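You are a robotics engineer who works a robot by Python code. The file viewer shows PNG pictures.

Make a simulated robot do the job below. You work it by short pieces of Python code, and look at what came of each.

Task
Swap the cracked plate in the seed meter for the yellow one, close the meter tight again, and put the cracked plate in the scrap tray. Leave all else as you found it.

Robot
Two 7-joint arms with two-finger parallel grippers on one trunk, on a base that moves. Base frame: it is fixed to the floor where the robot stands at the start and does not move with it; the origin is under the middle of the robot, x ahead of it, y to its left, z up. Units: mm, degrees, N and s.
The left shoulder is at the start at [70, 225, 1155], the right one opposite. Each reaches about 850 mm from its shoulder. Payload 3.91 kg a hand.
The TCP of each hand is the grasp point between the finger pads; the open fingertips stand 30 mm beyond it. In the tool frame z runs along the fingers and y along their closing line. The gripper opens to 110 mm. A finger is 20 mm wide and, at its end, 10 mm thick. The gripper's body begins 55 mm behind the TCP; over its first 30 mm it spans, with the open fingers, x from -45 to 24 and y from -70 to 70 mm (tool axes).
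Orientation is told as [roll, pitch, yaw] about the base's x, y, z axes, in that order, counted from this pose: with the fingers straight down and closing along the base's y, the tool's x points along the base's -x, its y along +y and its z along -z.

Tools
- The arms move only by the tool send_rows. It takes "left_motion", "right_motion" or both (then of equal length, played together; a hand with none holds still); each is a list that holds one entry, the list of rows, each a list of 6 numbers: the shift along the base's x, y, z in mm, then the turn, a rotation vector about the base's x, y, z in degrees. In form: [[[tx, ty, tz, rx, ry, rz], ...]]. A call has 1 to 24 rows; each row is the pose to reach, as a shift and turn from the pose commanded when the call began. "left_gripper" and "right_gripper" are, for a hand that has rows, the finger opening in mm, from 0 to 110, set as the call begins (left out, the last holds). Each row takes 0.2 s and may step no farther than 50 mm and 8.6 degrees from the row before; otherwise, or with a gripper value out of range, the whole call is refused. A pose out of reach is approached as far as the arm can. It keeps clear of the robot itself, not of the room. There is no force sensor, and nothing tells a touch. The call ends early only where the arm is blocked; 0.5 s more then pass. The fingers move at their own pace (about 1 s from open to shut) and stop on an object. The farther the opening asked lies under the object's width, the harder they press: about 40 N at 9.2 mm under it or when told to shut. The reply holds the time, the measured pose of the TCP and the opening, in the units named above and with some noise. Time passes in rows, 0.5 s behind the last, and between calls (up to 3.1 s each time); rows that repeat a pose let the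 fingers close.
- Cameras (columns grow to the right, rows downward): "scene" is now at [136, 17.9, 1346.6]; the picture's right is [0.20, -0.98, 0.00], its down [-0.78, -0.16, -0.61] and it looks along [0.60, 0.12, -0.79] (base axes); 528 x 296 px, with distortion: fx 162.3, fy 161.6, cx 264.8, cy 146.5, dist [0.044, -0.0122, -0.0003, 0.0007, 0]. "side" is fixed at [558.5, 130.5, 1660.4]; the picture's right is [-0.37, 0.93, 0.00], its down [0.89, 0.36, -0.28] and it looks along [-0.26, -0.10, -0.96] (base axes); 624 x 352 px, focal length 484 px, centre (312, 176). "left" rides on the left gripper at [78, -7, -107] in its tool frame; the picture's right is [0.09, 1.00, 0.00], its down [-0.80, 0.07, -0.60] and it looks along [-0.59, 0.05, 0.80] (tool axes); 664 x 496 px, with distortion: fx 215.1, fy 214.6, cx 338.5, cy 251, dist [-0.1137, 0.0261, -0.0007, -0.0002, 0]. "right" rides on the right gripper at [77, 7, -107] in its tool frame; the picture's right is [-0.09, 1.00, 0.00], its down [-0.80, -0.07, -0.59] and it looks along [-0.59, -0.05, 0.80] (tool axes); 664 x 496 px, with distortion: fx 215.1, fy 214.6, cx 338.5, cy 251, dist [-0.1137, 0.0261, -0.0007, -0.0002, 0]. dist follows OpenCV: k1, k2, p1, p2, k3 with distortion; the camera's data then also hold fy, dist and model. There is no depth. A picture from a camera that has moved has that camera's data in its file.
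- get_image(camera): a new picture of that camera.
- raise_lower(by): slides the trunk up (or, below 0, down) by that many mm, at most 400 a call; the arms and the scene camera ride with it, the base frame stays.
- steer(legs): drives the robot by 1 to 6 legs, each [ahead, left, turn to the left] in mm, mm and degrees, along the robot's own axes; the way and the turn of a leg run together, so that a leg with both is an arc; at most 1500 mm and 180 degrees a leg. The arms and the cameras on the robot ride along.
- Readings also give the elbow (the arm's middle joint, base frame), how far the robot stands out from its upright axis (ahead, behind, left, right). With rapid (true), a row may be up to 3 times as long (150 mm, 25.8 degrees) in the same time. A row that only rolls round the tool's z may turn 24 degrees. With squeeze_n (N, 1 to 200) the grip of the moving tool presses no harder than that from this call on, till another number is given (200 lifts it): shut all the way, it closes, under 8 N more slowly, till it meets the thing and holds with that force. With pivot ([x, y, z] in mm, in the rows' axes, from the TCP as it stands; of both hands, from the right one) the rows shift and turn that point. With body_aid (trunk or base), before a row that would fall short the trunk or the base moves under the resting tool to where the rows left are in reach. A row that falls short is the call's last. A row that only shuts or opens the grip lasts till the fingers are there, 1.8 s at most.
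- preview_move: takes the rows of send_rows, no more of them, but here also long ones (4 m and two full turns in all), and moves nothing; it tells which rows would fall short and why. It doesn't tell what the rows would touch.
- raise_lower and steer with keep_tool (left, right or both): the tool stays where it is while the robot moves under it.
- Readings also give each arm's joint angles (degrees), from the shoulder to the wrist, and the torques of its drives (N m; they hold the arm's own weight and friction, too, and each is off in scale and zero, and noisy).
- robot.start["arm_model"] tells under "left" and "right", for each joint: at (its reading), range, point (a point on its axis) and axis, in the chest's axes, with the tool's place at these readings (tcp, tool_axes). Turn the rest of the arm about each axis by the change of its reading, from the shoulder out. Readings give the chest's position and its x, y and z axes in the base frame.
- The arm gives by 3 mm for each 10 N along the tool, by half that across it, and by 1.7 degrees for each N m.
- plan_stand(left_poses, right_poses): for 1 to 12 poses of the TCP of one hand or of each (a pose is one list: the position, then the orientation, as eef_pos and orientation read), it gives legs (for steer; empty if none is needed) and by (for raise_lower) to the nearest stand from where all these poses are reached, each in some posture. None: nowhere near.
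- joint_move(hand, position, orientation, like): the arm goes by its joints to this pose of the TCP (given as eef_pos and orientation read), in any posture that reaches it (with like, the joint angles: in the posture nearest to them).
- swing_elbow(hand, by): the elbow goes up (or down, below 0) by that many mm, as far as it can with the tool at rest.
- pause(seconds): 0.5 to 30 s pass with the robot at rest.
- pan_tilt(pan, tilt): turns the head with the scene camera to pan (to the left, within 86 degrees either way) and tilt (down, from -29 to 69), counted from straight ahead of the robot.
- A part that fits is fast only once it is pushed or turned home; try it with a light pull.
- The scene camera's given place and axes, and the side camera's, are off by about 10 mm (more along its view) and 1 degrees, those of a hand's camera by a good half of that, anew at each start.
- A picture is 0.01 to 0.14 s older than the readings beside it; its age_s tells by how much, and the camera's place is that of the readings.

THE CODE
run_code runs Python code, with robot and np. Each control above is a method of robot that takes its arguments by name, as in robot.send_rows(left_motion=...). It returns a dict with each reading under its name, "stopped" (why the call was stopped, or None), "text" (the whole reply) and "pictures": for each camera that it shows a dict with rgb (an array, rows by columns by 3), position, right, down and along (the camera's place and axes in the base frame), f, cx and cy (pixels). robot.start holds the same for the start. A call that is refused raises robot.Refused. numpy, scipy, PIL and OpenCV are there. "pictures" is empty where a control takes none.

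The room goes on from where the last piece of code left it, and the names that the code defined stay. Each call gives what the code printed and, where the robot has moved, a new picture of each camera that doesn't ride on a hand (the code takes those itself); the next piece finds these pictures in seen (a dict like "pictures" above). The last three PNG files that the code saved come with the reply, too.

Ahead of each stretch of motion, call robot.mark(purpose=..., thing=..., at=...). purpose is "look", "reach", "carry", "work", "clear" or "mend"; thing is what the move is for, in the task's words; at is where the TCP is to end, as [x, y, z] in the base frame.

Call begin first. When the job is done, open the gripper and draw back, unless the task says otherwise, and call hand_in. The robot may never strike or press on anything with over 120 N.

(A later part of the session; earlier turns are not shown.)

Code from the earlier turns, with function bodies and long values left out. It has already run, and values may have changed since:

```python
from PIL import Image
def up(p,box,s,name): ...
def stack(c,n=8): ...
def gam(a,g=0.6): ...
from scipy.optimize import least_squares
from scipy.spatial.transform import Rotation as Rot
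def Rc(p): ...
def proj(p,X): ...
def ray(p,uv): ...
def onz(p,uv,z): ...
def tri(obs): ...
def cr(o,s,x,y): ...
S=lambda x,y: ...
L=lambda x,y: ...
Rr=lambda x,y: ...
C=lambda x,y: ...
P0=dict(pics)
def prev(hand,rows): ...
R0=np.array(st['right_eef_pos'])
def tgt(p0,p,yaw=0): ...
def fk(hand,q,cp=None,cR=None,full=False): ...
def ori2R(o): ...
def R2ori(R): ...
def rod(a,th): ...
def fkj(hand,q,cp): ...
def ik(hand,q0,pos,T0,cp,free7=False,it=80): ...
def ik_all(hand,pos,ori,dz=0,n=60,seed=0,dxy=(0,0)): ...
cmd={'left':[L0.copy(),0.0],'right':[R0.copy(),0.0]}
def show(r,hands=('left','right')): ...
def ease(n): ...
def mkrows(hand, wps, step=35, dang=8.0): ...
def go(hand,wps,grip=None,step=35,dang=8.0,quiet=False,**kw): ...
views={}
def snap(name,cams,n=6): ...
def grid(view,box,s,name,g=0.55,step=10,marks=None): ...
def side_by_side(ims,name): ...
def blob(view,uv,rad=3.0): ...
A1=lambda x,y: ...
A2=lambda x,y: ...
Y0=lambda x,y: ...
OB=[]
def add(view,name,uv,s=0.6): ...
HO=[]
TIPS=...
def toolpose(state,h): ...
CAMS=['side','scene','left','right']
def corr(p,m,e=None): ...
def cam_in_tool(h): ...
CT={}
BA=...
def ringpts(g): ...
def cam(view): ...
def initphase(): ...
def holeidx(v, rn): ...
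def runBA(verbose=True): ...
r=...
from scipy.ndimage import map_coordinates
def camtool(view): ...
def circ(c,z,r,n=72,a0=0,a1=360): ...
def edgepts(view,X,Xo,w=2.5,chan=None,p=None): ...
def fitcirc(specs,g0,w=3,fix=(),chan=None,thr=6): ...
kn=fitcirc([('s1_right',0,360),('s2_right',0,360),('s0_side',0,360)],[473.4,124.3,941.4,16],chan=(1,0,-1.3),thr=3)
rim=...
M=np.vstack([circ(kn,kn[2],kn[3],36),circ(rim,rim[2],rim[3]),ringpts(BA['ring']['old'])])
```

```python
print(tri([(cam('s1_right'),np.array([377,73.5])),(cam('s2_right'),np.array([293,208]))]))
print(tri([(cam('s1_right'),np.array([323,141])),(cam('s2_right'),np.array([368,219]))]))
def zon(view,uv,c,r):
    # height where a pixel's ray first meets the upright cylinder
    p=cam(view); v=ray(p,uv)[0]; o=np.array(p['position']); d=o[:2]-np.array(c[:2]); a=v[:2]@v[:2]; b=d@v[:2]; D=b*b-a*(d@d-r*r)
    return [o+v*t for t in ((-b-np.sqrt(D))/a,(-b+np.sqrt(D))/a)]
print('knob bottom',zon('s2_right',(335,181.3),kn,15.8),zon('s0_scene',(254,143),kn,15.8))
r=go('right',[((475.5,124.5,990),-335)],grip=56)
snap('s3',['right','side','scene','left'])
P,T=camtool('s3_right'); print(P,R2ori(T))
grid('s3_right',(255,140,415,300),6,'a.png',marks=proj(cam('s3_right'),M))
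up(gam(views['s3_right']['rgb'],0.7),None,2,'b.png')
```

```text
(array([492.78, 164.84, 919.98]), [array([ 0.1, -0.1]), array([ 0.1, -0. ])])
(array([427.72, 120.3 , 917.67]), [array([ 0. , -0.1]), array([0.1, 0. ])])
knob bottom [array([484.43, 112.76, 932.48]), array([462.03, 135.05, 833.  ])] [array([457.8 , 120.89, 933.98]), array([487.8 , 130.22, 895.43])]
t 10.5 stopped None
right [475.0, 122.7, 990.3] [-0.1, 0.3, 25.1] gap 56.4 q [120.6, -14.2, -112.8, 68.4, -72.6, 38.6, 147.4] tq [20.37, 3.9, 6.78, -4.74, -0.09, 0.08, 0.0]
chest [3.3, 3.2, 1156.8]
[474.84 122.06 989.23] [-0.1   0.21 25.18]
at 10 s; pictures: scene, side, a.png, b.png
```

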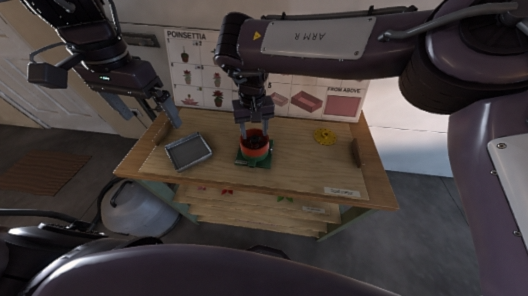

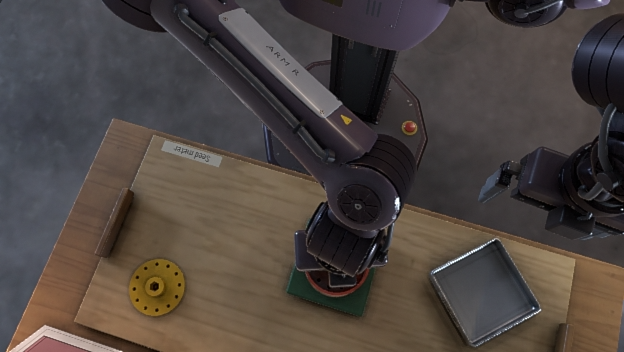

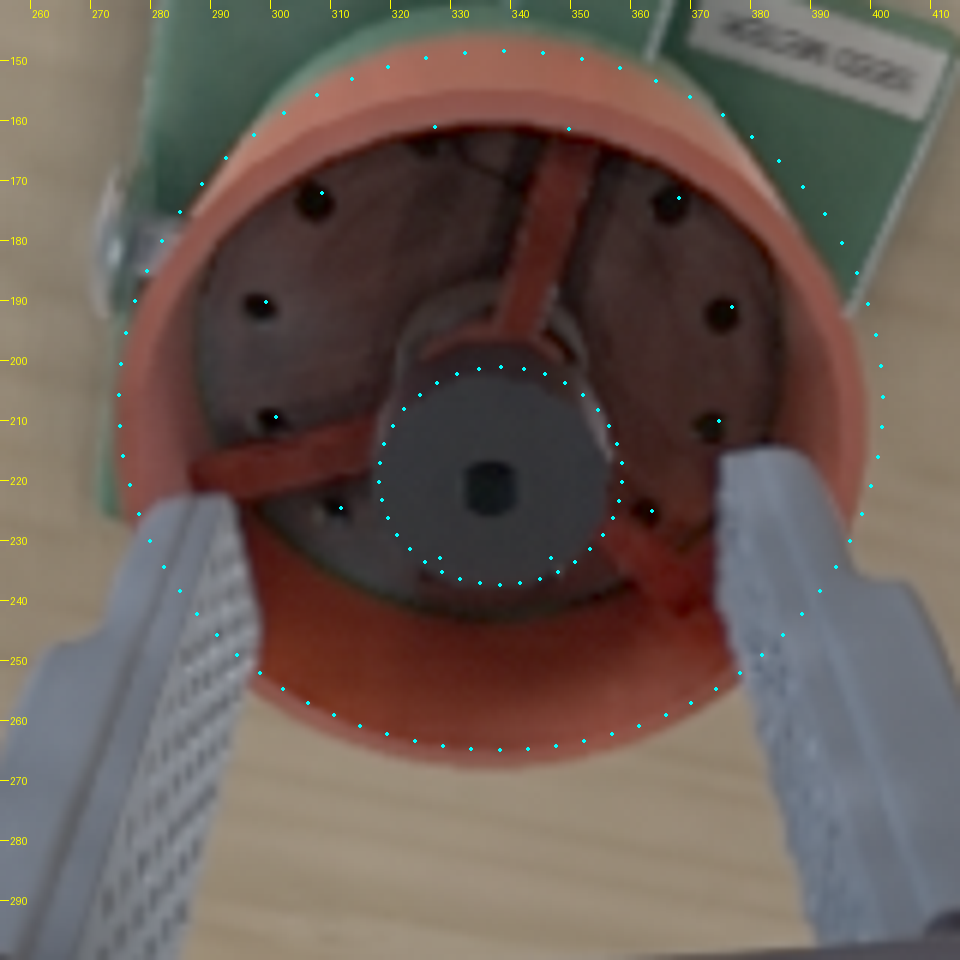

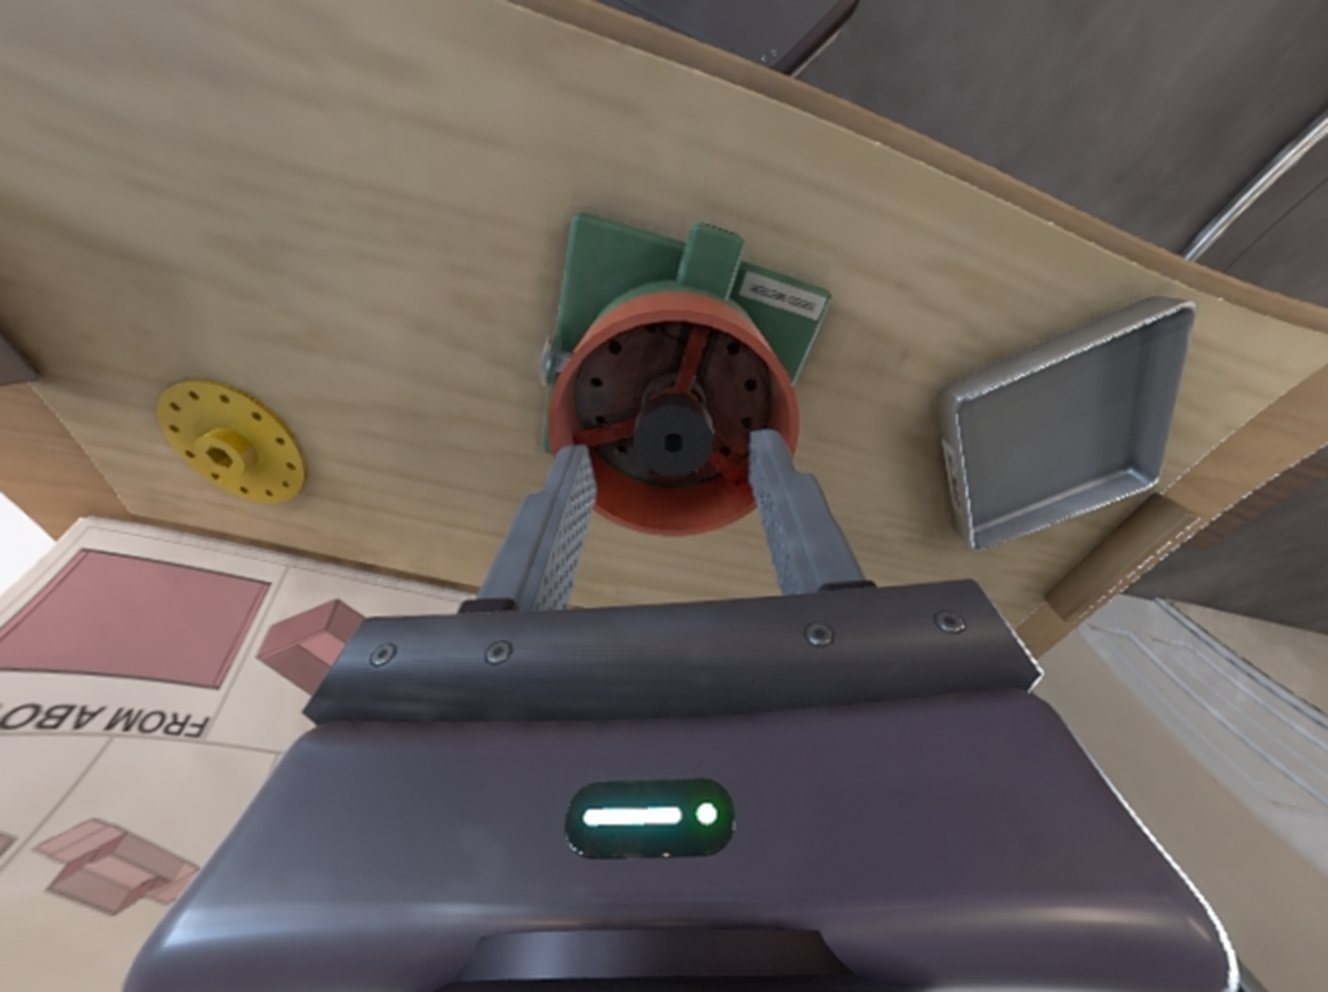

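```python
def autoholes(view,rn,idx,rad,shift=(0,0)):
    Q=proj(cam(view),ringpts(BA['ring'][rn]))+shift
    out=[]
    for i in idx:
        u=blob(view,Q[i],rad); HO.append((view,rn,u)); out.append(u-Q[i])
    print(view,rn,np.round(out,1).tolist())
Q=proj(cam('s3_right'),ringpts(BA['ring']['old'])); print(Q.round(0).tolist())
A3=lambda x,y:cr((255,140),6,x,y)
for x,y in [(314,203),(260,306),(671,205),(722,315),(711,428)]: HO.append(('s3_right','old',blob('s3_right',A3(x,y),4)))
add('s3_right','knob',A3(491,488),.5)
autoholes('s3_right','yel',range(12),3.0,(-1,1))
for n,uv in [('base_nr',(577,213)),('base_nl',(832,291)),('tray_n',(1196,303)),('tray_r',(956,398)),('tray_f',(974,548)),('tray_l',(1159,484)),('yhub',(219,458))]: add('s3_right',n,np.array(uv)/2,1.0)
runBA()
kn=fitcirc([('s1_right',0,360),('s2_right',0,360),('s3_right',0,360)],kn,chan=(1,0,-1.3),thr=3)
print('knob bottom',zon('s3_right',(337,196.8),kn,15.8)[0], zon('s2_right',(335,181.3),kn,15.8)[0])
print('rim',zon('s3_right',(337,155),kn,49.5)[0],zon('s3_right',(337,268),kn,49.5)[1],'hopper bottom',zon('s3_right',(337,146),kn,49.5)[0])
grid('s3_right',(305,175,370,245),14,'a.png',g=0.4)
grid('s3_right',(70,180,160,260),11,'b.png',marks=proj(cam('s3_right'),ringpts(BA['ring']['yel'])))
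grid('s3_right',(455,140,615,290),6,'c.png')
```

```text
[[328.0, 233.0], [347.0, 233.0], [364.0, 225.0], [375.0, 210.0], [377.0, 191.0], [368.0, 173.0], [350.0, 161.0], [327.0, 161.0], [309.0, 172.0], [299.0, 190.0], [301.0, 209.0], [312.0, 225.0]]
s3_right yel [[1.4, 0.1], [1.1, 0.1], [0.9, -0.1], [1.2, 0.4], [1.1, 0.5], [1.4, 0.7], [1.2, 0.6], [1.2, 0.7], [1.3, 0.7], [1.4, 0.5], [1.5, 0.4], [1.3, 0.2]]
s0_side tray_r [ 2.41 -1.51]
s0_right tray_r [2.06 0.68]
s0_left old [8] rms 0.09
s0_left yel [ 7  6  5  4  3  2  1  0 11  8] rms 0.17
s0_right yel [ 7  8  9 10  4  2] rms 0.11
s0_side old [ 8  9 11  0  1  3  4  5] rms 0.12
s0_side yel [ 7  6  5  4  3  2  1  0 11 10  9  8] rms 0.06
s1_right old [ 3  4  5  8  9 11  1] rms 0.27
s1_right yel [3 2 1 0] rms 0.09
s2_right old [11  0  1  9  8  3] rms 0.41
s3_right old [8 9 5 4 3] rms 0.20
s3_right yel [ 0  1  2  3  4  5  6  7  8  9 10 11] rms 0.13
right tips [ 0.38  0.03  0.59  0.47 -1.46  0.02 -1.14  1.07]
left tips [ 0.32 -0.15 -0.1   0.61  0.49 -0.38 -0.4   0.07]
mount side [-7.28, -5.13, -8.83, 0.14, -0.34, 0.27]
mount scene [-1.44, -1.16, -13.26, 0.32, -0.01, -0.6]
mount left [-1.16, 0.11, 5.11, 0.55, 0.16, -0.45]
mount right [1.27, -3.03, 1.95, 0.63, 0.47, 0.27]
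pts base_fl [531.36, 191.96, 866.44]
pts base_fr [540.98, 65.93, 870.49]
pts base_nl [405.37, 181.74, 866.36]
pts base_nr [415.87, 55.93, 866.71]
pts board_nl [316.17, 491.08, 857.42]
pts board_nr [374.77, -261.79, 856.85]
pts knob [474.02, 123.72, 942.37]
pts tray_f [510.9, 364.78, 876.92]
pts tray_l [418.65, 449.1, 880.48]
pts tray_n [335.97, 354.99, 879.9]
pts tray_r [426.36, 272.06, 875.56]
pts yhub [611.22, -134.51, 875.73]
ring old [473.82, 123.53, 903.29, 36.64, 4.35]
ring yel [611.38, -134.59, 863.57, 36.67, -3.27]
ve s0_left [-0.0, -0.12, -0.02, -0.03, 0.03, -0.01]
ve s0_right [0.05, 0.13, 0.06, 0.17, -0.06, 0.11]
ve s1_right [-0.06, 0.06, -0.07, 0.03, 0.03, 0.03]
ve s2_right [0.31, -0.27, 0.07, -0.09, -0.11, -0.0]
ve s3_right [-0.28, 0.2, -0.05, -0.0, 0.06, -0.07]
circle [473.84 123.5  943.61  15.59] med res 0.23 135
knob bottom [458.95 118.2  932.1 ] [484.88 112.2  933.31]
rim [427.27 106.71 943.91] [520.35 140.43 940.77] hopper bottom [427.26 106.74 907.97]
at 10 s; pictures: a.png, b.png, c.png
```

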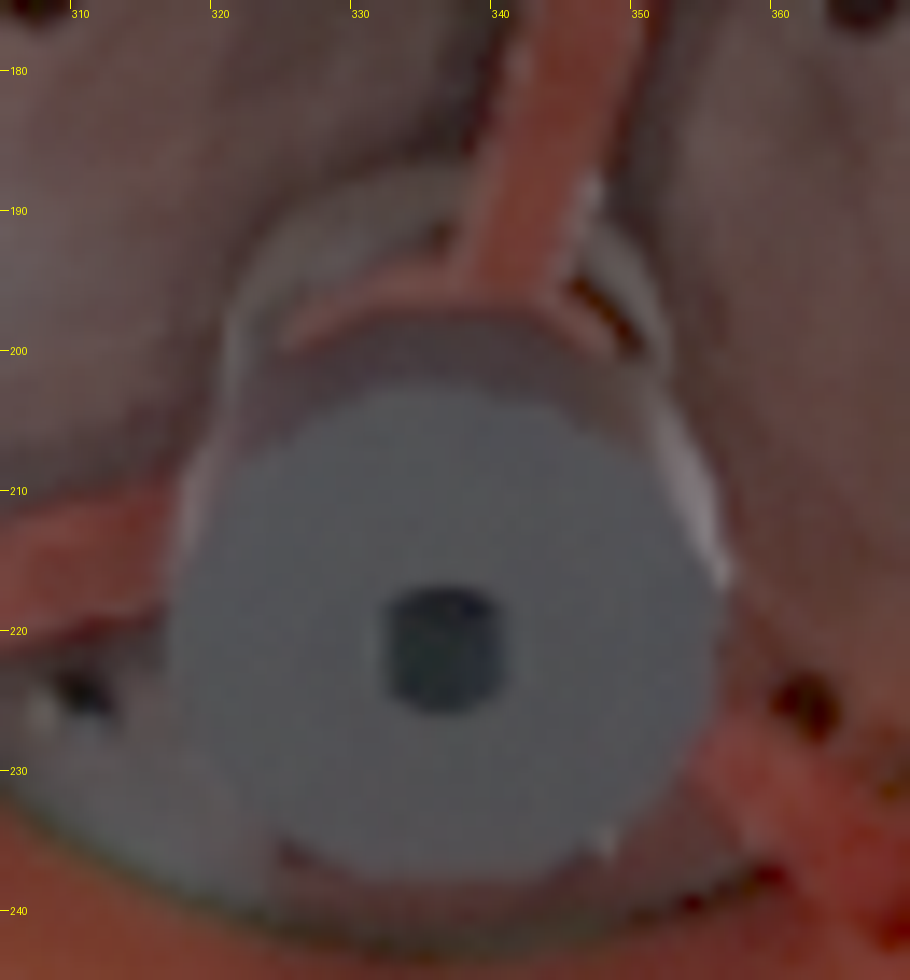

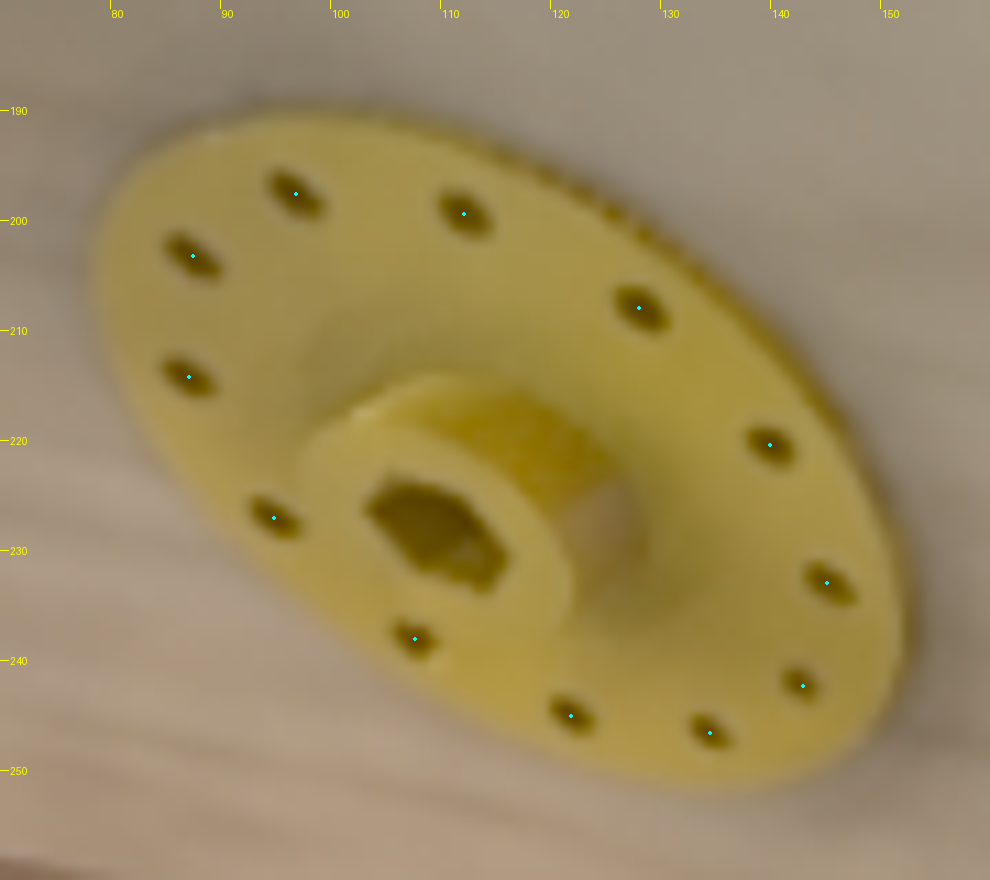

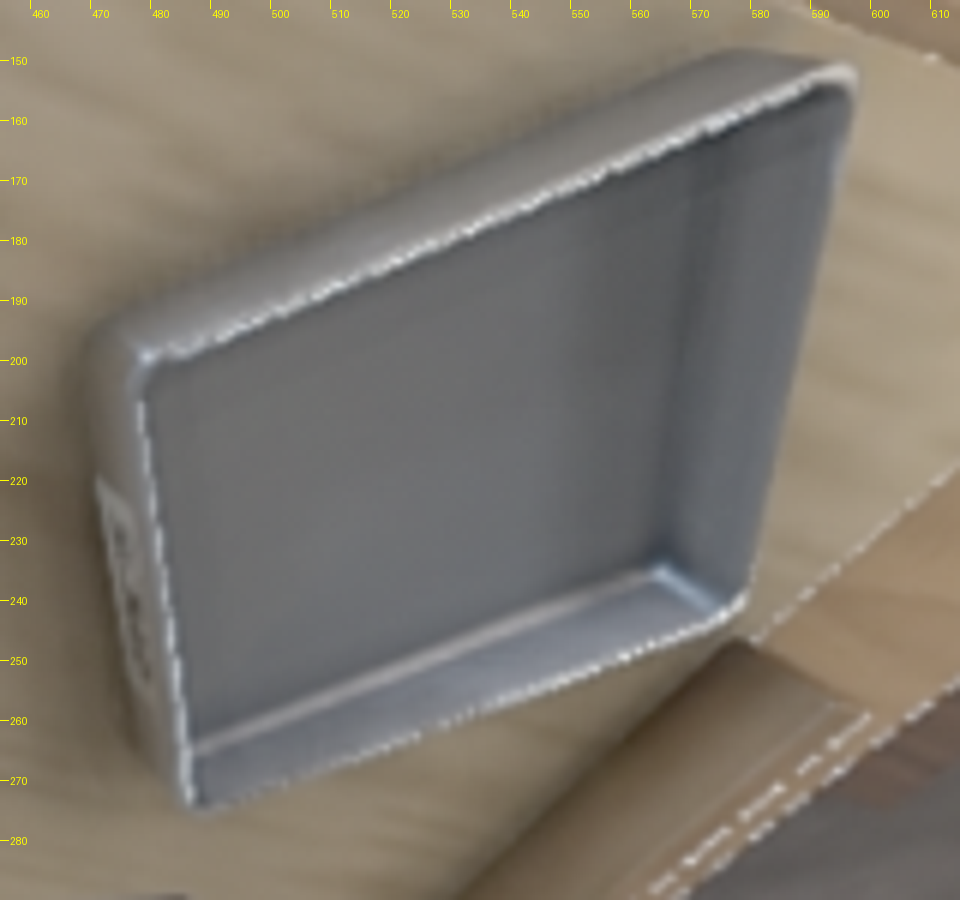

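```python
def phase12(view,g,chan=(1,0,-1.3),a0=0,a1=360,n=12):
    U,s=edgepts(view,circ(g,g[2],g[3],144,a0,a1),circ(g,g[2],g[3]+1,144,a0,a1),1.8,chan)
    X=onz(cam(view),U[s>3],g[2])[:,:2]-g[:2]; th=np.arctan2(X[:,1],X[:,0]); r=np.hypot(*X.T)
    A=np.c_[np.ones_like(th),np.cos(th),np.sin(th),np.cos(2*th),np.sin(2*th),np.cos(n*th),np.sin(n*th)]
    s=least_squares(lambda c:A@c-r,np.r_[g[3],np.zeros(6)],loss='cauchy',f_scale=.25).x
    ph=np.degrees(np.arctan2(s[6],s[5]))/n
    print(view,'r %.2f corner at %.1f amp %.2f'%(s[0],ph,np.hypot(s[5],s[6]))); return ph
ph=[phase12(v,kn) for v in ('s1_right','s2_right','s3_right')]
flat=np.degrees(np.angle(np.mean(np.exp(12j*np.radians(ph)))))/12+15
y=flat+30*np.round((-338-flat)/30); print('flat normal',flat,'yaw',y)
```

```text
s1_right r 15.83 corner at 3.8 amp 0.21
s2_right r 15.56 corner at 3.0 amp 0.14
s3_right r 15.52 corner at -0.5 amp 0.06
flat normal 17.117402813135858 yaw -342.88259718686413
at 10 s; pictures: none, as the robot has not moved
```

```python
robot.mark(purpose='reach',thing='knob of the seed meter',at=[474,124,958])
r=go('right',[((475.0,125.3,968),-341,2),((475.0,125.3,959),-342,2)],grip=48)
snap('s4',['right'])
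P,T=camtool('s4_right'); print(P,R2ori(T))
def locate(view,g,**k):
    return fitcirc([(view,0,360)],g,fix=(2,3),**k)
grid('s4_right',(265,180,405,310),7,'a.png',marks=proj(cam('s4_right'),circ(kn,kn[2],kn[3],24)))
```

```text
t 11.7 stopped None
right [472.3, 122.9, 959.2] [-0.1, -0.1, 18.0] gap 48.3 q [116.0, -13.7, -112.0, 69.3, -72.2, 33.3, 155.4] tq [20.27, 3.12, 7.51, -4.16, -0.04, 0.11, -0.06]
chest [3.4, 3.1, 1156.8]
[472.24 124.66 958.76] [-0.04  0.03 18.  ]
at 12 s; pictures: scene, side, a.png
```

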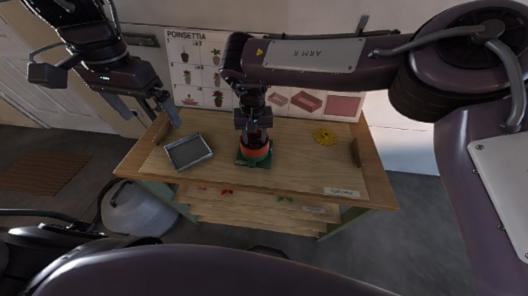

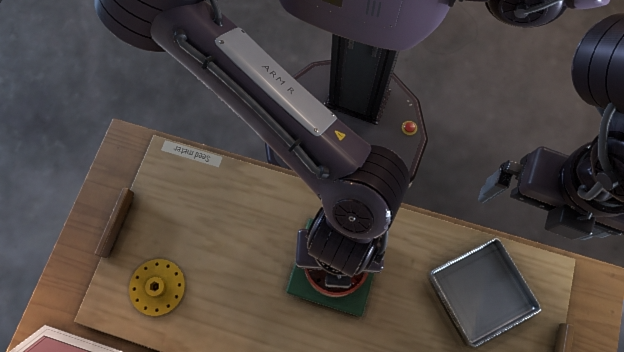

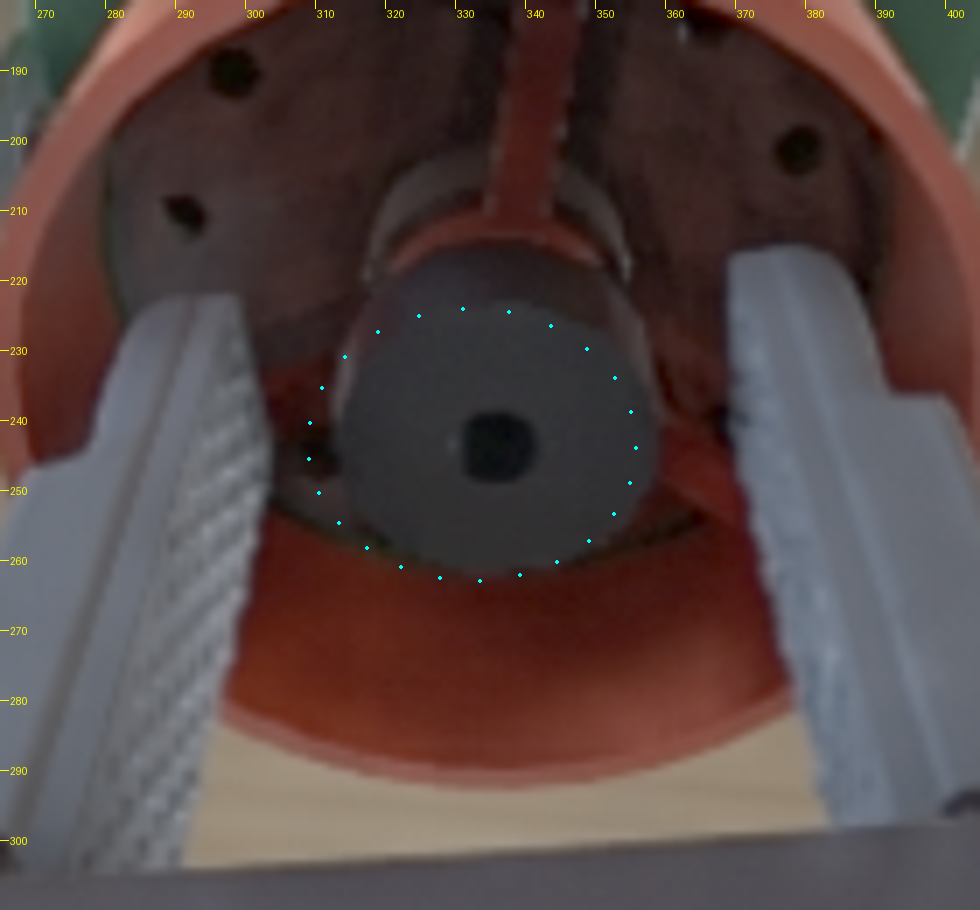

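```python
import inspect
CMD={'s0_right':(R0,0),'s1_right':((430,75,1060),-100),'s2_right':((474,127,1020),-220),'s3_right':((475.5,124.5,990),-335),'s4_right':((475.0,125.3,959),-342)}
def runBA(verbose=True):
    names=sorted({o[1] for o in OB}); rn=list(BA['ring']); 
    vs=sorted({o[0] for o in OB+HO if o[0].split('_')[1] in('left','right')})
    for n in names:
        if n not in BA['pts']: BA['pts'][n]=tri([(cam(v),uv) for v,nn,uv,s in OB if nn==n])[0]
    H=[(v,r_,*holeidx(v,r_)) for v,r_ in sorted({(o[0],o[1]) for o in HO})]
    x0=np.concatenate([BA['mount'][c] for c in CAMS]+[BA['pts'][n] for n in names]+[BA['ring'][n] for n in rn]+[BA['ve'].get(v,np.zeros(6)) for v in vs])
    pri={}
    for v in vs:
        k,h=v.split('_'); P,T=camtool(v); P2,T2=toolpose(views[k+'_state'],h)
        pri[v]=np.r_[(P2-P)/2,np.degrees(Rot.from_matrix(T2@T.T).as_rotvec())/2]
    def unpack(x):
        i=0
        for c in CAMS: BA['mount'][c]=x[i:i+6].copy(); i+=6
        for n in names: BA['pts'][n]=x[i:i+3].copy(); i+=3
        for n in rn: BA['ring'][n]=x[i:i+5].copy(); i+=5
        for v in vs: BA['ve'][v]=x[i:i+6].copy(); i+=6
    allv={o[0] for o in OB+HO}
    def res(x,rep=False):
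        unpack(x); cs={v:cam(v) for v in allv}; R=[]
        for v,n,uv,s in OB:
            e=proj(cs[v],BA['pts'][n])[0]-uv; R.append(e/s)
            if rep and np.abs(e).max()>1.2*s: print(v,n,e)
        for v,r_,U,I in H:
            e=proj(cs[v],ringpts(BA['ring'][r_])[I])-U; R.append(e.ravel()/0.3)
            if rep: print(v,r_,len(I),'rms %.2f'%np.sqrt((e**2).mean()),end='; ')
        for h in TIPS:
            e=proj(corr(CT[h],BA['mount'][h]),[t[0] for t in TIPS[h]])-np.array([t[1] for t in TIPS[h]]); R.append(e.ravel()/0.5)
            if rep: print(h,'tips',e.ravel())
        for c in CAMS:
            sg=np.array([7,7,12,.8,.8,.8]) if c in('side','scene') else np.array([4,4,6,.5,.5,.5])
            R.append(BA['mount'][c]/sg)
        for v in vs: R.append((BA['ve'][v]-pri[v])/np.array([.6,.6,.6,.08,.08,.08]))
        R.append([(BA['ring'][n][3]-BA['ring']['old'][3])/0.1 for n in rn])
        return np.concatenate(R)
    s=least_squares(res,x0,loss='soft_l1',f_scale=2,max_nfev=25); res(s.x,verbose)
    if verbose:
        for k in ('mount','pts','ring'):
            for n,v in BA[k].items(): print(k,n,np.round(v,2).tolist())
        for v in vs:
            P,T=truetool(v); print(v,'tool',P,R2ori(T),'minus cmd',P-CMD[v][0] if v in CMD else '')
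def truetool(view):
    h=view.split('_')[1]; c=cam(view); ct=corr(CT[h],BA['mount'][h]); T=Rc(c).T@Rc(ct); return np.array(c['position'])-T@ct['position'],T
A4=lambda x,y:cr((265,180),7,x,y)
for x,y in [(233,72),(798,151)]: HO.append(('s4_right','old',blob('s4_right',A4(x,y),4.8)))
add('s4_right','knob',A4(498,447),.4)
TIPS['right']+=[((10,-24.1,30),A4(237,293)),((-10,-24.1,30),A4(274,455)),((10,24.1,30),A4(729,257))]
runBA(False)
autoholes('s4_right','yel',range(12),3.0)
runBA()
ct=corr(CT['right'],BA['mount']['right'])
print('knob in tool',onz(ct,A4(498,447),15.8))
P,T=truetool('s4_right'); print('knob - tcp',BA['pts']['knob']-P)
```

```text
s4_right yel [[-0.2, -0.3], [-0.0, -0.2], [-0.3, -0.3], [-0.2, 0.0], [-0.1, 0.1], [-0.0, 0.0], [-0.1, 0.1], [-0.2, -0.0], [-0.3, -0.0], [-0.1, 0.0], [-0.5, -0.1], [0.0, 0.2]]
s0_side tray_r [ 2.39 -1.55]
s0_right tray_r [2.06 0.61]
s0_left old 1 rms 0.05; s0_left yel 10 rms 0.17; s0_right yel 6 rms 0.11; s0_side old 8 rms 0.12; s0_side yel 12 rms 0.06; s1_right old 7 rms 0.26; s1_right yel 4 rms 0.09; s2_right old 6 rms 0.38; s3_right old 5 rms 0.20; s3_right yel 12 rms 0.13; s4_right old 2 rms 0.11; s4_right yel 12 rms 0.15; right tips [ 0.26 -0.23  0.47  0.35 -0.74 -0.12 -0.53  1.05  0.38  0.1   0.13  0.56 -0.37 -0.4 ]
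left tips [ 0.3  -0.21 -0.15  0.56  0.47 -0.31 -0.45  0.12]
mount side [-6.36, -5.42, -8.87, 0.11, -0.4, 0.19]
mount scene [-1.6, -1.1, -13.11, 0.32, -0.02, -0.64]
mount left [-1.31, 0.05, 5.12, 0.53, 0.22, -0.48]
mount right [0.81, -3.0, 2.74, 0.63, 0.56, 0.22]
pts base_fl [531.18, 192.33, 866.27]
pts base_fr [541.09, 66.29, 870.03]
pts base_nl [405.25, 181.9, 866.2]
pts base_nr [415.89, 56.16, 866.49]
pts board_nl [315.73, 491.09, 857.29]
pts board_nr [375.25, -261.98, 856.26]
pts knob [473.92, 124.08, 942.18]
pts tray_f [510.48, 365.17, 876.65]
pts tray_l [418.11, 449.28, 880.28]
pts tray_n [335.57, 355.03, 879.76]
pts tray_r [426.04, 272.26, 875.4]
pts yhub [611.69, -134.2, 875.27]
ring old [473.74, 123.86, 902.91, 36.65, 4.46]
ring yel [611.87, -134.29, 863.09, 36.69, -3.2]
s0_left tool [ 350.88  325.43 1123.4 ] [-0.09  0.1  -0.1 ] minus cmd 
s0_right tool [ 305.06  -40.62 1129.6 ] [ 0.08 -0.02 -0.02] minus cmd [ 0.26  0.28 -0.4 ]
s1_right tool [ 429.44   74.01 1059.25] [ -0.13   0.02 -99.93] minus cmd [-0.56 -0.99 -0.75]
s2_right tool [ 472.17  125.75 1019.28] [  0.34  -0.12 139.82] minus cmd [-1.83 -1.25 -0.72]
s3_right tool [473.83 122.58 989.47] [-0.12  0.28 25.1 ] minus cmd [-1.67 -1.92 -0.53]
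s4_right tool [472.36 123.03 959.04] [-0.08 -0.04 17.99] minus cmd [-2.64 -2.27  0.04]
knob in tool [[-1.15  0.63 15.8 ]]
knob - tcp [  1.57   1.05 -16.86]
at 12 s; pictures: none, as the robot has not moved
```

```python
KX,KY=476.2,126.1
r=go('right',[((KX,KY,959),-342,1),((KX,KY,959),-342,3)],grip=0)
snap('s5',['right'])
robot.mark(purpose='work',thing='knob of the seed meter',at=[474,124,959])
r=go('right',[((KX,KY,959.2),-306,4)])
snap('s6',['right','side','scene'])
side_by_side([grid('s5_right',(255,140,415,310),4.5,None),grid('s6_right',(255,140,415,310),4.5,None)],'a.png')
up(gam(views['s6_right']['rgb'],0.7),None,2,'b.png')
```

```text
t 12.7 stopped None
right [474.8, 124.4, 959.3] [-0.1, 0.2, 17.8] gap 29.9 q [116.0, -14.3, -112.4, 68.2, -72.4, 33.8, 154.9] tq [18.83, 3.2, 7.37, -2.87, 0.0, 0.34, -0.03]
chest [3.4, 3.1, 1156.8]
t 13.9 stopped None
right [474.1, 124.5, 960.2] [0.1, 0.1, 54.0] gap 28.8 q [120.9, -15.2, -118.2, 71.3, -63.9, 39.6, 124.2] tq [19.76, 3.42, 7.59, -5.32, 0.49, -0.09, -0.11]
chest [3.6, 1.8, 1154.8]
at 14 s; pictures: scene, side, a.png, b.png
```

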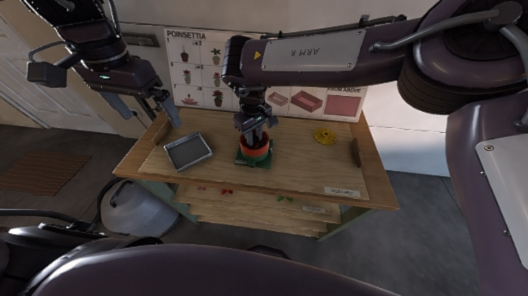

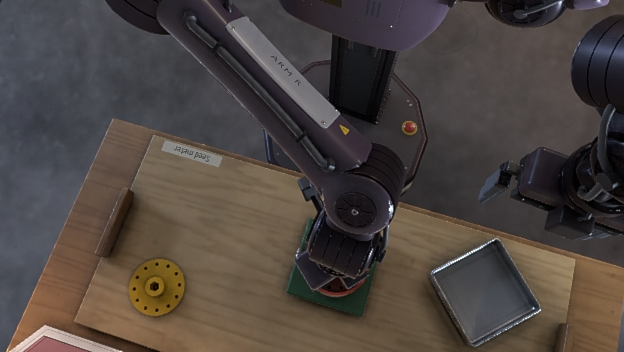

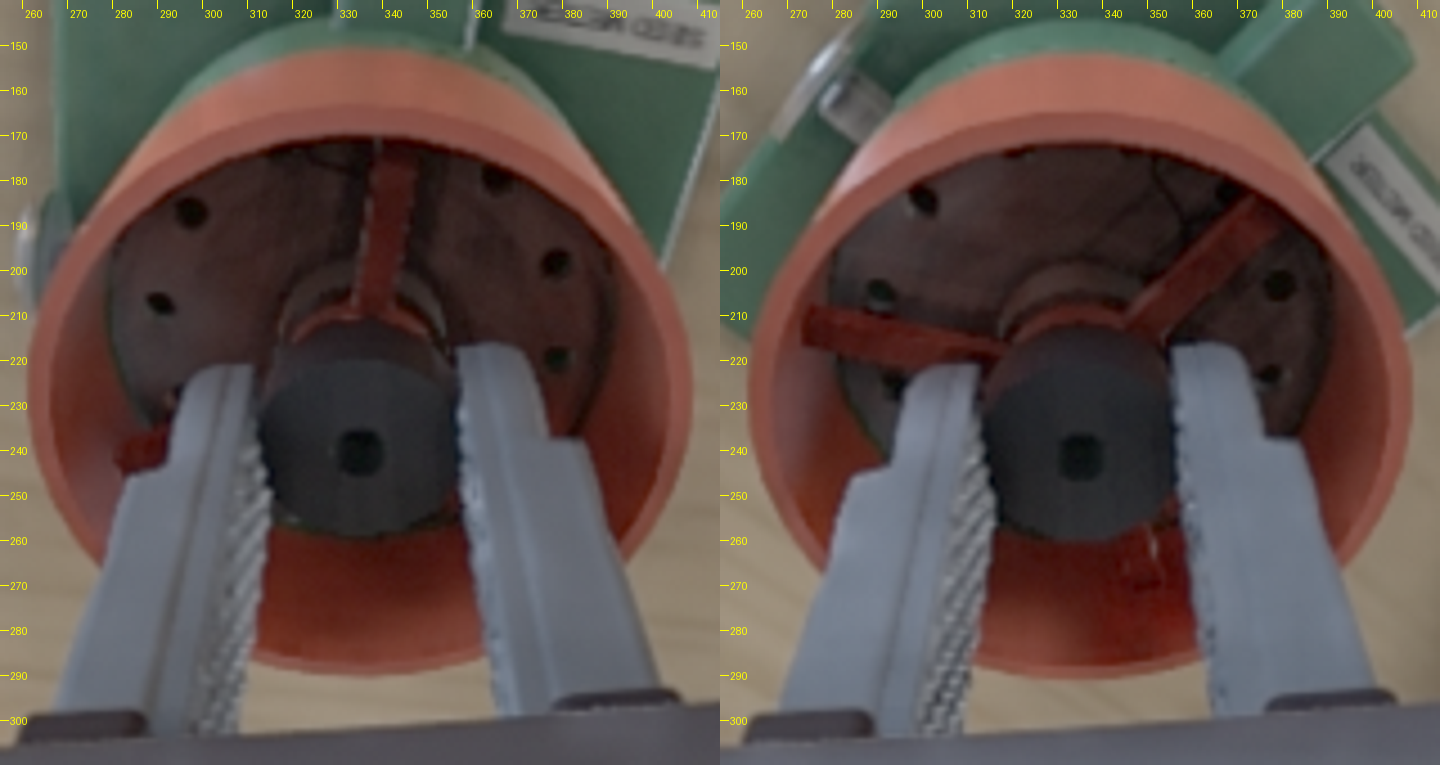

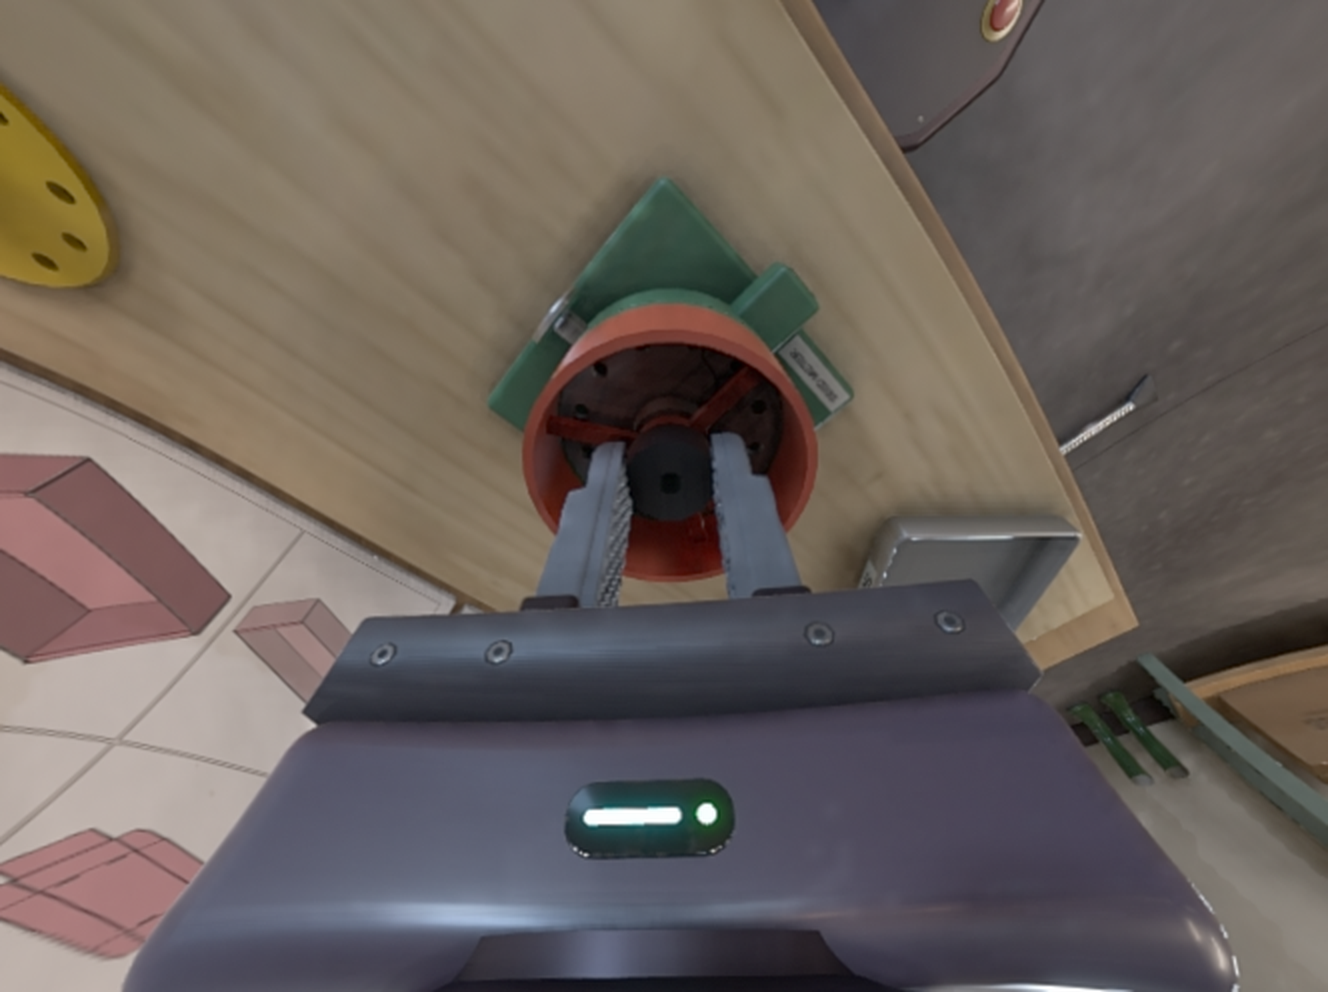

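```python
try:
    r=go('right',[((KX,KY,961.2),-18,16)])
except robot.Refused as e:
    print('refused',e)
    r=go('right',[((KX,KY,959.2),-18,16)])
print([l for l in r['text'].split('\n') if 'allow' in l])
snap('s7',['right','side','scene','left'])
side_by_side([grid('s5_right',(255,140,415,310),4.5,None),grid('s7_right',(255,140,415,310),4.5,None)],'a.png')
print(camtool('s7_right')[0])
```

```text
t 17.4 stopped None
right [473.4, 123.5, 960.4] [0.1, -0.1, -17.9] gap 28.8 q [126.6, -16.8, -125.1, 74.7, -52.1, 45.1, -156.0] tq [21.04, 5.62, 5.74, -6.76, 0.14, -0.28, -0.06]
chest [3.4, 2.3, 1154.8]
["right joints allow a turn about the tool's z of: [340.0, 0.0]"]
[473.66 124.88 959.71]
at 17 s; pictures: scene, side, a.png
```

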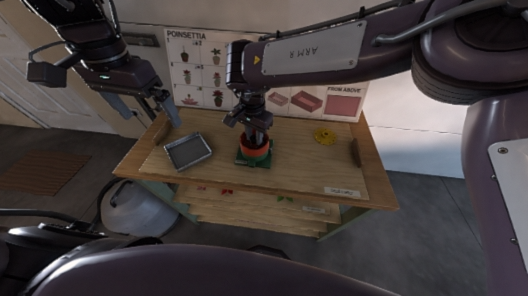

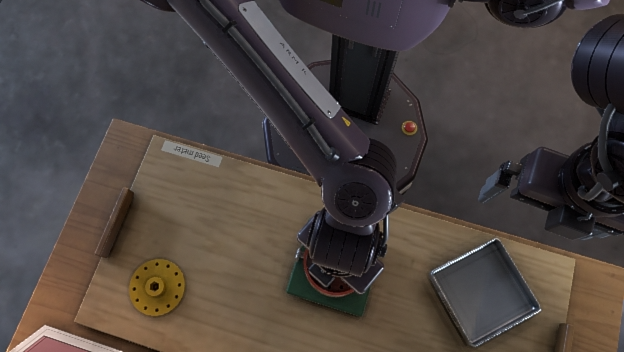

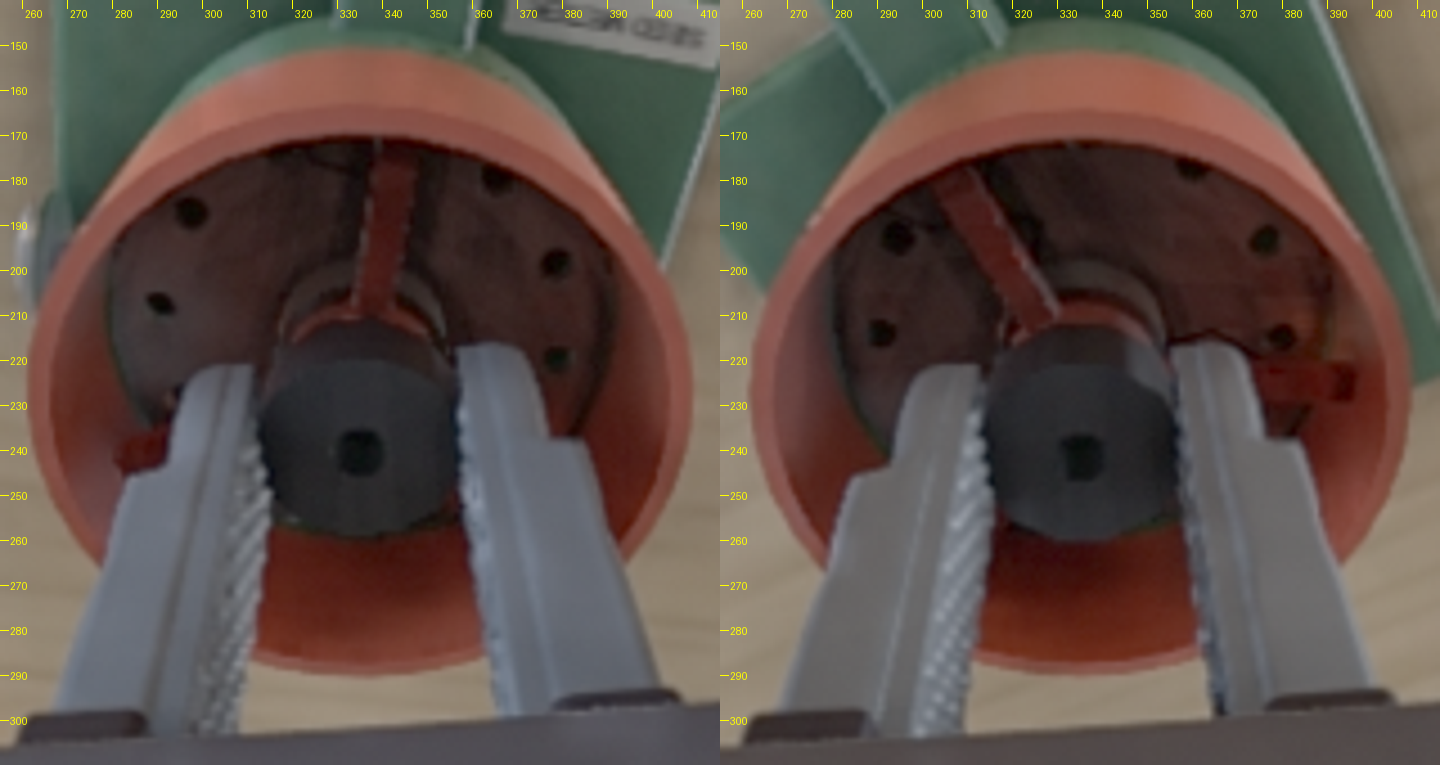

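```python
r=go('right',[((KX,KY,965),-18,2)])
snap('s8',['right'])
side_by_side([grid('s7_right',(255,140,415,310),4.5,None),grid('s8_right',(255,140,415,310),4.5,None)],'a.png')
print(camtool('s8_right')[0])
```

```text
t 17.8 stopped None
right [473.5, 123.5, 960.5] [0.1, 0.0, -17.9] gap 28.8 q [126.8, -16.7, -125.0, 74.9, -52.1, 45.1, -155.9] tq [25.55, 6.59, 7.37, -8.69, -0.27, -0.2, 0.08]
chest [5.0, 3.1, 1154.5]
[473.8  124.83 959.65]
at 18 s; pictures: scene, side, a.png
```

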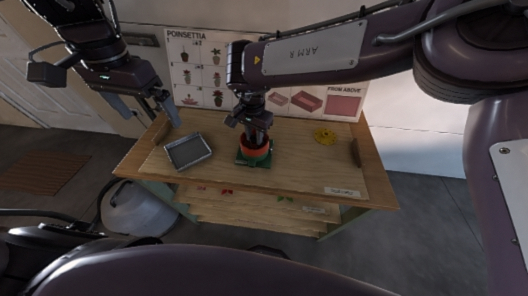

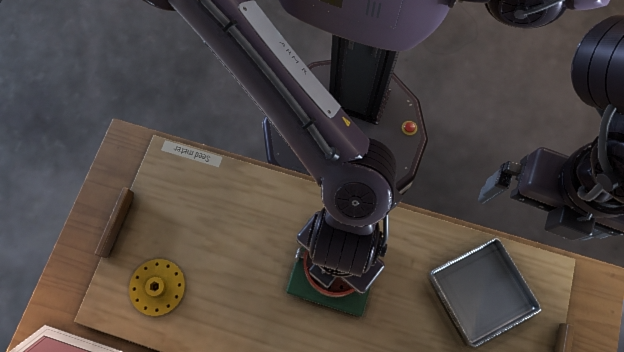

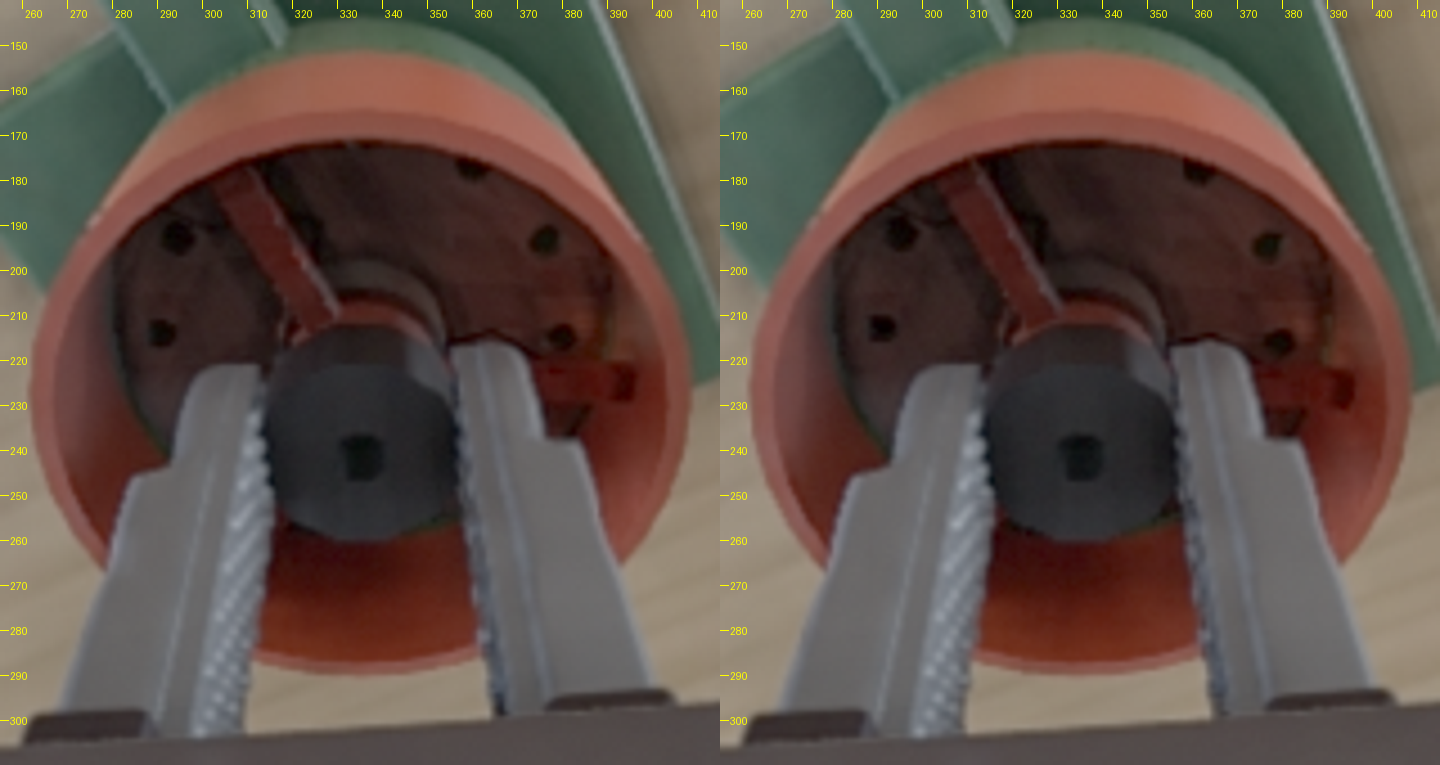

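```python
snap('s8',['side','scene'])
box=(280,255,385,325)
ims=[grid(v,box,6.5,None) for v in ('s3_side','s6_side','s7_side','s8_side')]
o=Image.new('RGB',(ims[0].width*2,ims[0].height*2))
for i,m in enumerate(ims): o.paste(m,((i%2)*m.width,(i//2)*m.height))
o.save('a.png')
def baseedge(view):
    # far edge of the green base in the side picture
    A,B=BA['pts']['base_fr'].copy(),BA['pts']['base_fl'].copy(); A[2]=B[2]=866
    X=A+np.linspace(.08,.92,40)[:,None]*(B-A); U,s=edgepts(view,X,X+[1,0,0],3.5,(1,-.5,0))
    W=onz(cam(view),U[s>4],866); k=np.polyfit(W[:,1]-124,W[:,0],1); return -np.degrees(np.arctan(k[0])),k[1]
for v in ('s0_side','s3_side','s6_side','s7_side','s8_side'): print(v,baseedge(v))
```

```text
s0_side (np.float64(3.5374166596113477), np.float64(538.4951102255059))
s3_side (np.float64(3.873576590617641), np.float64(538.5910741608823))
s6_side (np.float64(3.868832025331579), np.float64(538.4908636944521))
s7_side (np.float64(4.400476145015042), np.float64(538.5909526662349))
s8_side (np.float64(3.9127351467381954), np.float64(538.4790574072272))
at 18 s; pictures: a.png
```

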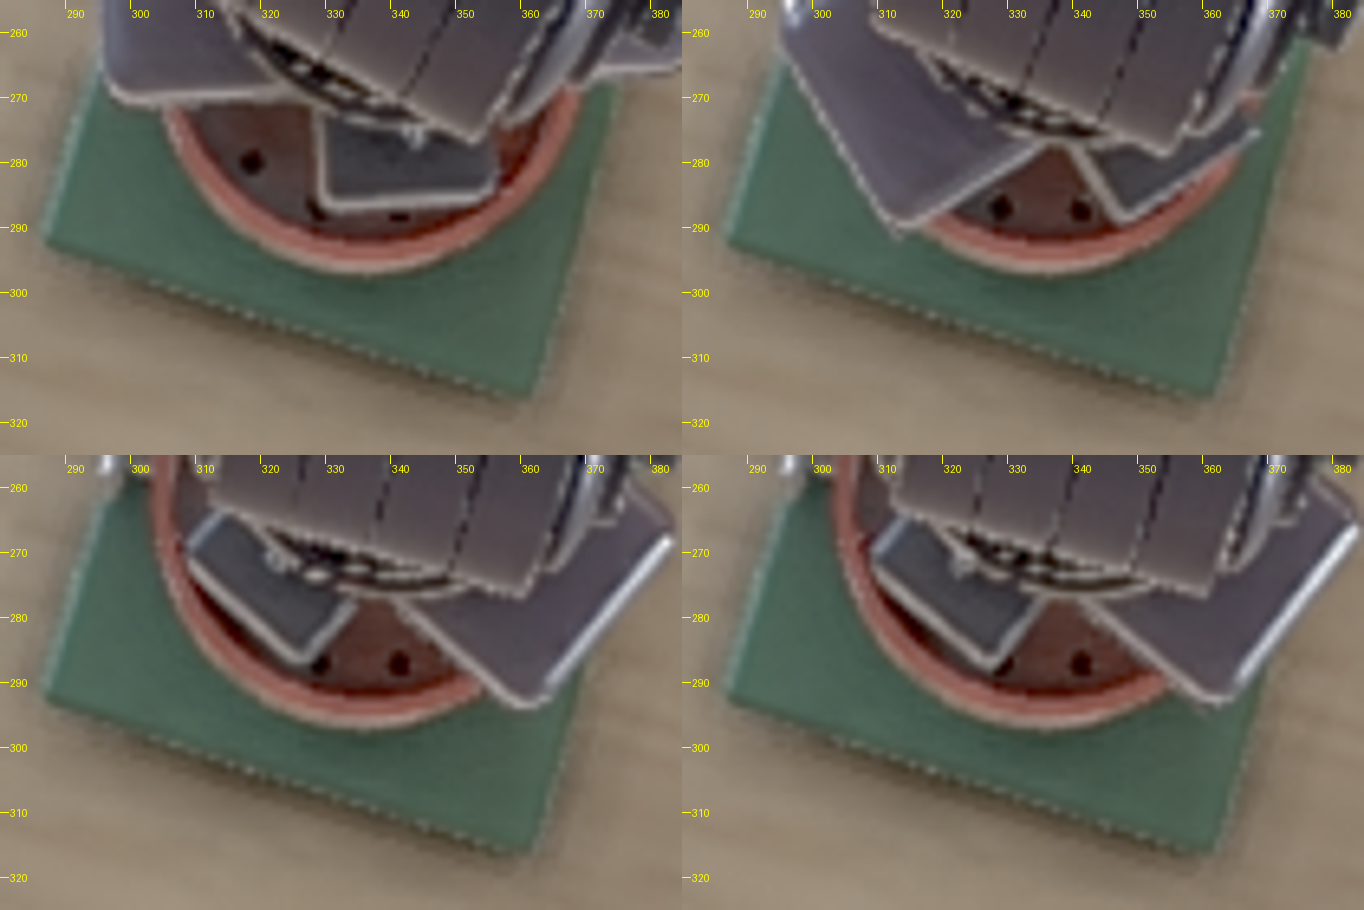

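```python
def rewind(z,yaw,grip=42):
    y0=cmd['right'][1]; n=int(np.ceil(abs(yaw-y0)/22.5))
    return go('right',[((KX,KY,z),y0,3),((KX,KY,z),yaw,n)],grip=grip)
def shut(hand,**k):
    p,y=cmd[hand]; return go(hand,[(p,y,1)],grip=0,**k)
robot.mark(purpose='work',thing='knob of the seed meter',at=[474,124,961])
r=rewind(960.3,-348)
r=shut('right')
snap('s9',['right'])
r=go('right',[((KX,KY,963.5),-18,16)])
snap('s10',['right','side'])
side_by_side([grid('s9_right',(255,140,415,310),4.5,None),grid('s10_right',(255,140,415,310),4.5,None)],'a.png')
print(baseedge('s10_side'))
```

```text
t 21.9 stopped None
right [473.8, 123.4, 960.2] [-0.1, 0.2, 12.0] gap 41.9 q [115.0, -13.9, -110.8, 67.7, -74.1, 32.5, 159.7] tq [20.45, 4.04, 7.98, -3.87, -0.08, -0.05, -0.01]
chest [3.3, 2.7, 1157.0]
t 22.9 stopped None
right [474.2, 124.4, 961.7] [-0.3, -0.2, 12.0] gap 30.5 q [115.0, -13.8, -110.7, 68.1, -74.0, 31.9, 160.0] tq [20.29, 3.02, 7.86, -3.16, -0.25, 0.12, 0.05]
chest [3.7, 2.8, 1156.9]
t 26.5 stopped None
right [474.7, 124.4, 962.1] [0.0, -0.2, -17.9] gap 30.5 q [125.8, -16.6, -123.9, 74.1, -54.5, 44.2, -157.6] tq [21.95, 5.86, 8.53, -7.21, 0.48, -0.41, 0.0]
chest [4.9, 2.2, 1155.4]
(np.float64(3.8878018237565657), np.float64(538.4679355997705))
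at 27 s; pictures: scene, side, a.png
```

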